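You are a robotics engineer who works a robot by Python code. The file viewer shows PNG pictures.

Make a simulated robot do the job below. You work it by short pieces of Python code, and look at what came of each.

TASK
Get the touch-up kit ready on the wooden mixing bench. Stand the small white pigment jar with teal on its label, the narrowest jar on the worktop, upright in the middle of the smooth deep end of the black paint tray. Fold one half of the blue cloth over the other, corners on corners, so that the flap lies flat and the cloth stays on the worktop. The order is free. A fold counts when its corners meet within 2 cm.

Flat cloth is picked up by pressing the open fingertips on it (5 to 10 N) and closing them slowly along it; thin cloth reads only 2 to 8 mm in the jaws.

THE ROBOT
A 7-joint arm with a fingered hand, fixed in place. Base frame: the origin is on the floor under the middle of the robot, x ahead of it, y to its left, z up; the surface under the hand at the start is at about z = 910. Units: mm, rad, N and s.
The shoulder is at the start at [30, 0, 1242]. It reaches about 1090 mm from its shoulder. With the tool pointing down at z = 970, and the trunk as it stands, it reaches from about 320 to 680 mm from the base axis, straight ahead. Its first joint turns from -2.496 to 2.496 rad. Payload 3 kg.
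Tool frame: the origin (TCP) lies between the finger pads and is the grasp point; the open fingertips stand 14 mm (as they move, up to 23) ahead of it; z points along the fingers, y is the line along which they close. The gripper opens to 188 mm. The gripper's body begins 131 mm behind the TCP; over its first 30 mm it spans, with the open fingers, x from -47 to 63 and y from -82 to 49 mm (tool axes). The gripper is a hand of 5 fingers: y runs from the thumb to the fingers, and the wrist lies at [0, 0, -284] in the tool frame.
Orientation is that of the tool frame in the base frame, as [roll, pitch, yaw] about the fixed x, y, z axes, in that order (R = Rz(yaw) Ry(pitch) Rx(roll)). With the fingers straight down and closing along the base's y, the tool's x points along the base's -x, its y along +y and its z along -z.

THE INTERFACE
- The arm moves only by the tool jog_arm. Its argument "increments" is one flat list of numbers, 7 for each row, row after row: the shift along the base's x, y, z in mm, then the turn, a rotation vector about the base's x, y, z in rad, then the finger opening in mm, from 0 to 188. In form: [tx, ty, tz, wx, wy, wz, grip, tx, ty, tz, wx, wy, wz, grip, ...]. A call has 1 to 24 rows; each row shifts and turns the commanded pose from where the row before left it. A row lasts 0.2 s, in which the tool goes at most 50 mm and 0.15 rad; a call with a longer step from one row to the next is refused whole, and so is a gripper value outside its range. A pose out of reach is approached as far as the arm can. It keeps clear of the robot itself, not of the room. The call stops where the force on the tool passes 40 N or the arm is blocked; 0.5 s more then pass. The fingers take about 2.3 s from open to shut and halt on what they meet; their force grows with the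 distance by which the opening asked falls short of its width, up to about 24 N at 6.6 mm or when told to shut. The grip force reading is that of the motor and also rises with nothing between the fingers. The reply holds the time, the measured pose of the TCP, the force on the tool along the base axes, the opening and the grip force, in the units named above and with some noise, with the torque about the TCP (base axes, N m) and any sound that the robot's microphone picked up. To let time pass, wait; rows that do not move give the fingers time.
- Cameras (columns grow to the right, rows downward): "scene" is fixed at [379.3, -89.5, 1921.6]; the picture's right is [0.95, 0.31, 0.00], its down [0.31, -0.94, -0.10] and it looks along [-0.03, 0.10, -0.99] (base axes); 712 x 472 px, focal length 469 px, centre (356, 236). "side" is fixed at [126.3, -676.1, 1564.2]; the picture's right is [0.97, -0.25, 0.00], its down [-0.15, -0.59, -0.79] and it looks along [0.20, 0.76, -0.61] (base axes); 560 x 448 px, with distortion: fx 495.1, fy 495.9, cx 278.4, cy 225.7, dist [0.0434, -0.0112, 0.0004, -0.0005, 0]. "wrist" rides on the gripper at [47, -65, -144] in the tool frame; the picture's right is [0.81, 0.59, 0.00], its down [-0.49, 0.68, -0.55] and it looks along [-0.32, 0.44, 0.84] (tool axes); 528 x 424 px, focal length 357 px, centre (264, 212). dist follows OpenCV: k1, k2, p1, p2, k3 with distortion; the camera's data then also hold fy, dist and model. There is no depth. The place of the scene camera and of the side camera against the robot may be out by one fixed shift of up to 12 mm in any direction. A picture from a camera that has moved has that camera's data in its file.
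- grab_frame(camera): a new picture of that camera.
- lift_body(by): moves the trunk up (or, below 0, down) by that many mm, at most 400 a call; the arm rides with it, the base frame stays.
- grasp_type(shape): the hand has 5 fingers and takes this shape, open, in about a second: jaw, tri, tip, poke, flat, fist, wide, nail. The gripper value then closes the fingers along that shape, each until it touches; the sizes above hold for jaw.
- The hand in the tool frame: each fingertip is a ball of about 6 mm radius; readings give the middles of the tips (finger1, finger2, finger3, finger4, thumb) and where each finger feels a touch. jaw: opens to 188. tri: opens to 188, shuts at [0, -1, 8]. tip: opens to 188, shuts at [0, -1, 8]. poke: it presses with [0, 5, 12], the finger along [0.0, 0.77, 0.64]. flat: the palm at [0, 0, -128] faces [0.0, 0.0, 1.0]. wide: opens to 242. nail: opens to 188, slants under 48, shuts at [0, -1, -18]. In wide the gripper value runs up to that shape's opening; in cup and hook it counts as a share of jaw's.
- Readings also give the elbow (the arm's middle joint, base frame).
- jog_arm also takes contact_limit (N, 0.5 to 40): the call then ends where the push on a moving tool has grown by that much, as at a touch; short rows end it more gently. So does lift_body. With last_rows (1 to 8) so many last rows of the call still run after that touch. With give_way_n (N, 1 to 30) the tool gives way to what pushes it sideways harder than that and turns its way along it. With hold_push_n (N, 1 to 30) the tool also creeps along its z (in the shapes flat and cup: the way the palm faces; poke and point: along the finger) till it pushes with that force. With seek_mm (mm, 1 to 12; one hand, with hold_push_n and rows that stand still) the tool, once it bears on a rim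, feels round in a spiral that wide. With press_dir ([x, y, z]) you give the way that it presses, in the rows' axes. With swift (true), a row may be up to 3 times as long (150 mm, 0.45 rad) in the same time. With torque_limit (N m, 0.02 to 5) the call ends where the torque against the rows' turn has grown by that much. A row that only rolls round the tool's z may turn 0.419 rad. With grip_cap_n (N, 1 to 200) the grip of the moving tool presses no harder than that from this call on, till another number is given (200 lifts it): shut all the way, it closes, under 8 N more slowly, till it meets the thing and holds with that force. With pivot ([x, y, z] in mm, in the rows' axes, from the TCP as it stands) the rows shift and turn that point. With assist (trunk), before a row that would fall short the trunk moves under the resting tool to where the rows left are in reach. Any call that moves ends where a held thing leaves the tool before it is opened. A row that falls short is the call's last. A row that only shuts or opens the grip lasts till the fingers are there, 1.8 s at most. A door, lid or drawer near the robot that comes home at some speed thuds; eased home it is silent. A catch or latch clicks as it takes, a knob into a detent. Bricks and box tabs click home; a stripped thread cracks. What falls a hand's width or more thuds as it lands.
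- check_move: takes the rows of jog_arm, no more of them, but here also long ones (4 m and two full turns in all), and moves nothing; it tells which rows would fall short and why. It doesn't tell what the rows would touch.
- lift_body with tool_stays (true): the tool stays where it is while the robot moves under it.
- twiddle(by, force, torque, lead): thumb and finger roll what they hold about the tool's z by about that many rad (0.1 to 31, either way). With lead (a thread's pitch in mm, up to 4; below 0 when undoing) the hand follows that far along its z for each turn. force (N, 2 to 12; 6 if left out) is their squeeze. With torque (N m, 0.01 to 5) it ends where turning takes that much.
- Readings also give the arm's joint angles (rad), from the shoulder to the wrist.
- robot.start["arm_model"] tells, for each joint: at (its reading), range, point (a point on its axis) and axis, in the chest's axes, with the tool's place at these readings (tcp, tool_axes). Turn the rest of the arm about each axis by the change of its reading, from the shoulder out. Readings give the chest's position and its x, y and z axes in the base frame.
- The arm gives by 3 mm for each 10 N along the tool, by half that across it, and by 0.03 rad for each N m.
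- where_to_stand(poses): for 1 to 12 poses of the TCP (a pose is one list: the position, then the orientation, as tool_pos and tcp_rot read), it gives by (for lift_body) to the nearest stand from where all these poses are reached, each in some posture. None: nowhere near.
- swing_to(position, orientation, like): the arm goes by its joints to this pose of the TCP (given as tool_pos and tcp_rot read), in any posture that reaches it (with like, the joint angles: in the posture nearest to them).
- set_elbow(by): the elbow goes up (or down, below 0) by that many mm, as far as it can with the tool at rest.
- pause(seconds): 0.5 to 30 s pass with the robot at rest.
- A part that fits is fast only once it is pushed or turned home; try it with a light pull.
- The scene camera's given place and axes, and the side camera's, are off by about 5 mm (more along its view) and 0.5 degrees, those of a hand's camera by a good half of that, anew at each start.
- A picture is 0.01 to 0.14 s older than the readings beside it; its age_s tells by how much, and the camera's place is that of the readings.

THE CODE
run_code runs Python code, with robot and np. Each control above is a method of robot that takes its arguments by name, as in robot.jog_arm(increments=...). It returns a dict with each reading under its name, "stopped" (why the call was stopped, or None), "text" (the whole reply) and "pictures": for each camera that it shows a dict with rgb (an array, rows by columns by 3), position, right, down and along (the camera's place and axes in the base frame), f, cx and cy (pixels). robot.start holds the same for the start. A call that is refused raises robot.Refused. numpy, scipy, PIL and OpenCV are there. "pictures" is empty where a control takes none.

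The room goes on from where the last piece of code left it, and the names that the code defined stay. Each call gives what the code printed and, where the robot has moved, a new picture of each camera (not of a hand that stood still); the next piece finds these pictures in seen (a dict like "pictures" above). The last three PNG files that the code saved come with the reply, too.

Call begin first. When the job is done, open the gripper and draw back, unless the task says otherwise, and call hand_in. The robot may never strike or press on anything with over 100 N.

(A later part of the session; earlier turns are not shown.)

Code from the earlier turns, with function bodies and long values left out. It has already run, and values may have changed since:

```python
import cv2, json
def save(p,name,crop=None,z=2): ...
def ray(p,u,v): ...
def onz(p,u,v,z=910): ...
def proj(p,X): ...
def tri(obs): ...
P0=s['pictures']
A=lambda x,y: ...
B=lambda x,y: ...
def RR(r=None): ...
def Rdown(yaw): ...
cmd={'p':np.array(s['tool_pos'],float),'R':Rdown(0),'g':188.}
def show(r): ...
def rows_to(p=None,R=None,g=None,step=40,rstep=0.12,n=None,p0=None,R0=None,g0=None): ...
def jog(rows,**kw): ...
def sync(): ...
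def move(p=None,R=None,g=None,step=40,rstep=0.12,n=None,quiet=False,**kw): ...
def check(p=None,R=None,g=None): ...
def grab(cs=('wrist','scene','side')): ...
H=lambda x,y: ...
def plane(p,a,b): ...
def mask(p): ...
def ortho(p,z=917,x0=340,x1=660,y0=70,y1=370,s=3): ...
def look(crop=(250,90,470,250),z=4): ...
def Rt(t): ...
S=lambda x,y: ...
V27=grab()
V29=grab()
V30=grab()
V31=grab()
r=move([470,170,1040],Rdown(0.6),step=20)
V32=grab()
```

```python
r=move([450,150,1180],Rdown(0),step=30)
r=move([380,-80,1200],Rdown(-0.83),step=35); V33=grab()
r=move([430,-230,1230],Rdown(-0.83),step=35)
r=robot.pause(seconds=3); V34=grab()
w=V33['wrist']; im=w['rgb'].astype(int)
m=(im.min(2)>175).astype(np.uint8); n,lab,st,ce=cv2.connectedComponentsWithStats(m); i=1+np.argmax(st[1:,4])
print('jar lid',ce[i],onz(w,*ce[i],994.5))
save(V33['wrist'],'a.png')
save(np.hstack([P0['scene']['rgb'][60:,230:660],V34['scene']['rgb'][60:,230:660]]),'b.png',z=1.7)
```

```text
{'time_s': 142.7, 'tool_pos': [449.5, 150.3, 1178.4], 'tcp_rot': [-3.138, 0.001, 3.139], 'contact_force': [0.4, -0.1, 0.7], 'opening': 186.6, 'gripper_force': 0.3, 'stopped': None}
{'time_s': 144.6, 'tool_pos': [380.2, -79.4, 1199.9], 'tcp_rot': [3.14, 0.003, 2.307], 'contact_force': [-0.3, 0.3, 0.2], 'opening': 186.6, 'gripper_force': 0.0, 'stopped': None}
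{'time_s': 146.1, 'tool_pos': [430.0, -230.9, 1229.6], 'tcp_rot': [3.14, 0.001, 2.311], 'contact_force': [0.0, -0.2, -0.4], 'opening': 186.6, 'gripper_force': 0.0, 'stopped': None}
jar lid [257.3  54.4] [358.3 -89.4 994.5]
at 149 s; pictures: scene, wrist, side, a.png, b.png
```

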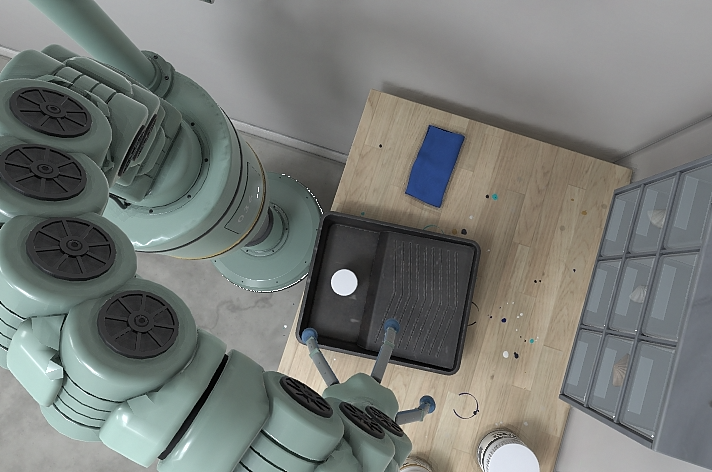

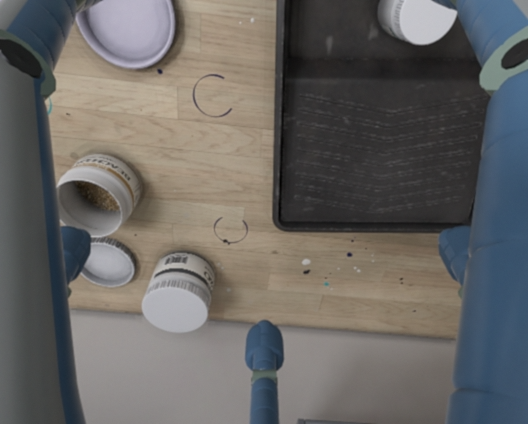

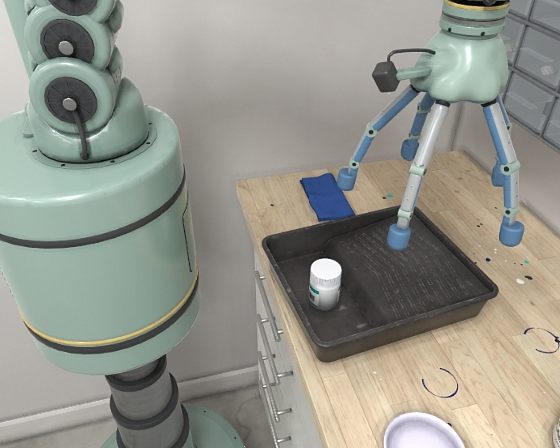

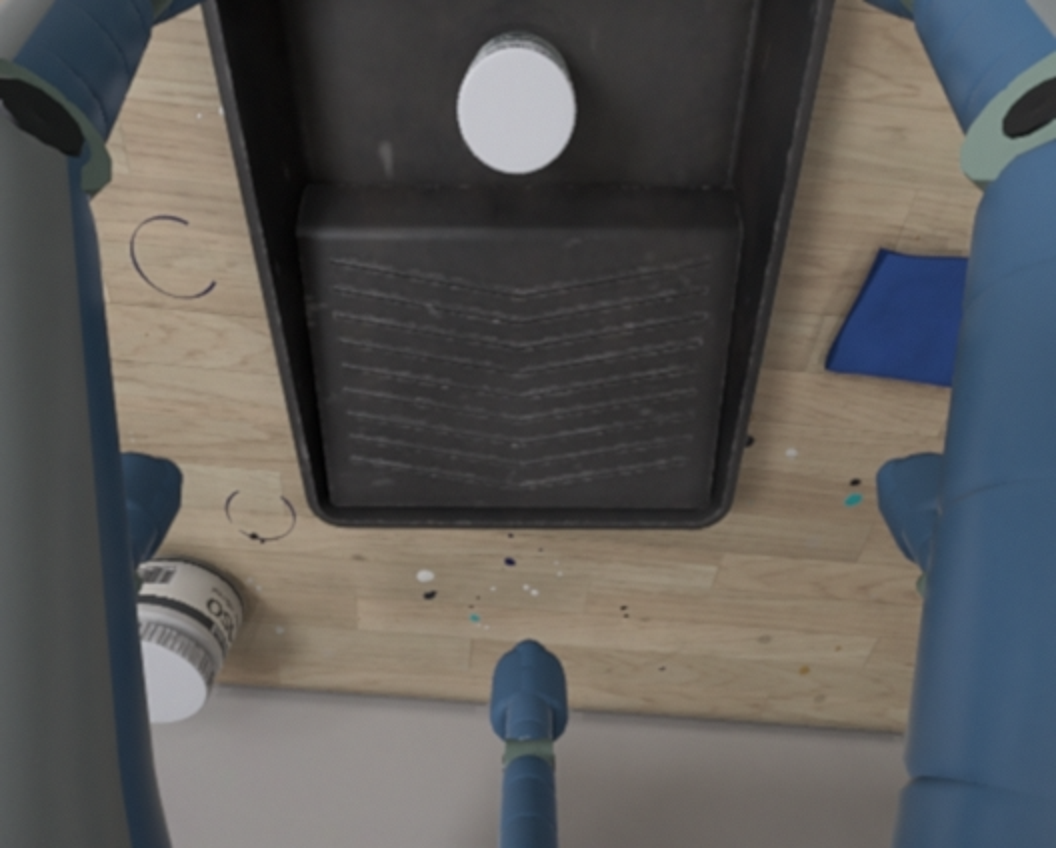

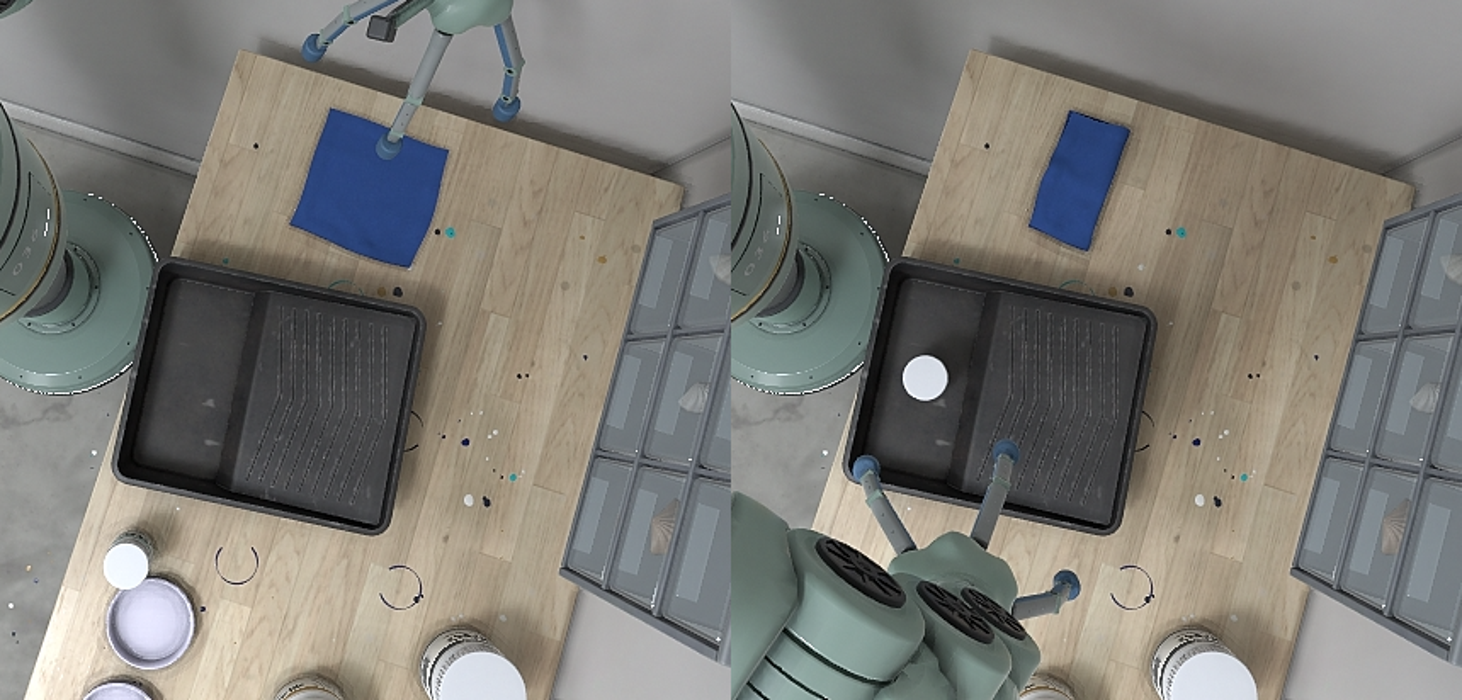

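Request:
hand_in()

```text
Handed in.
```

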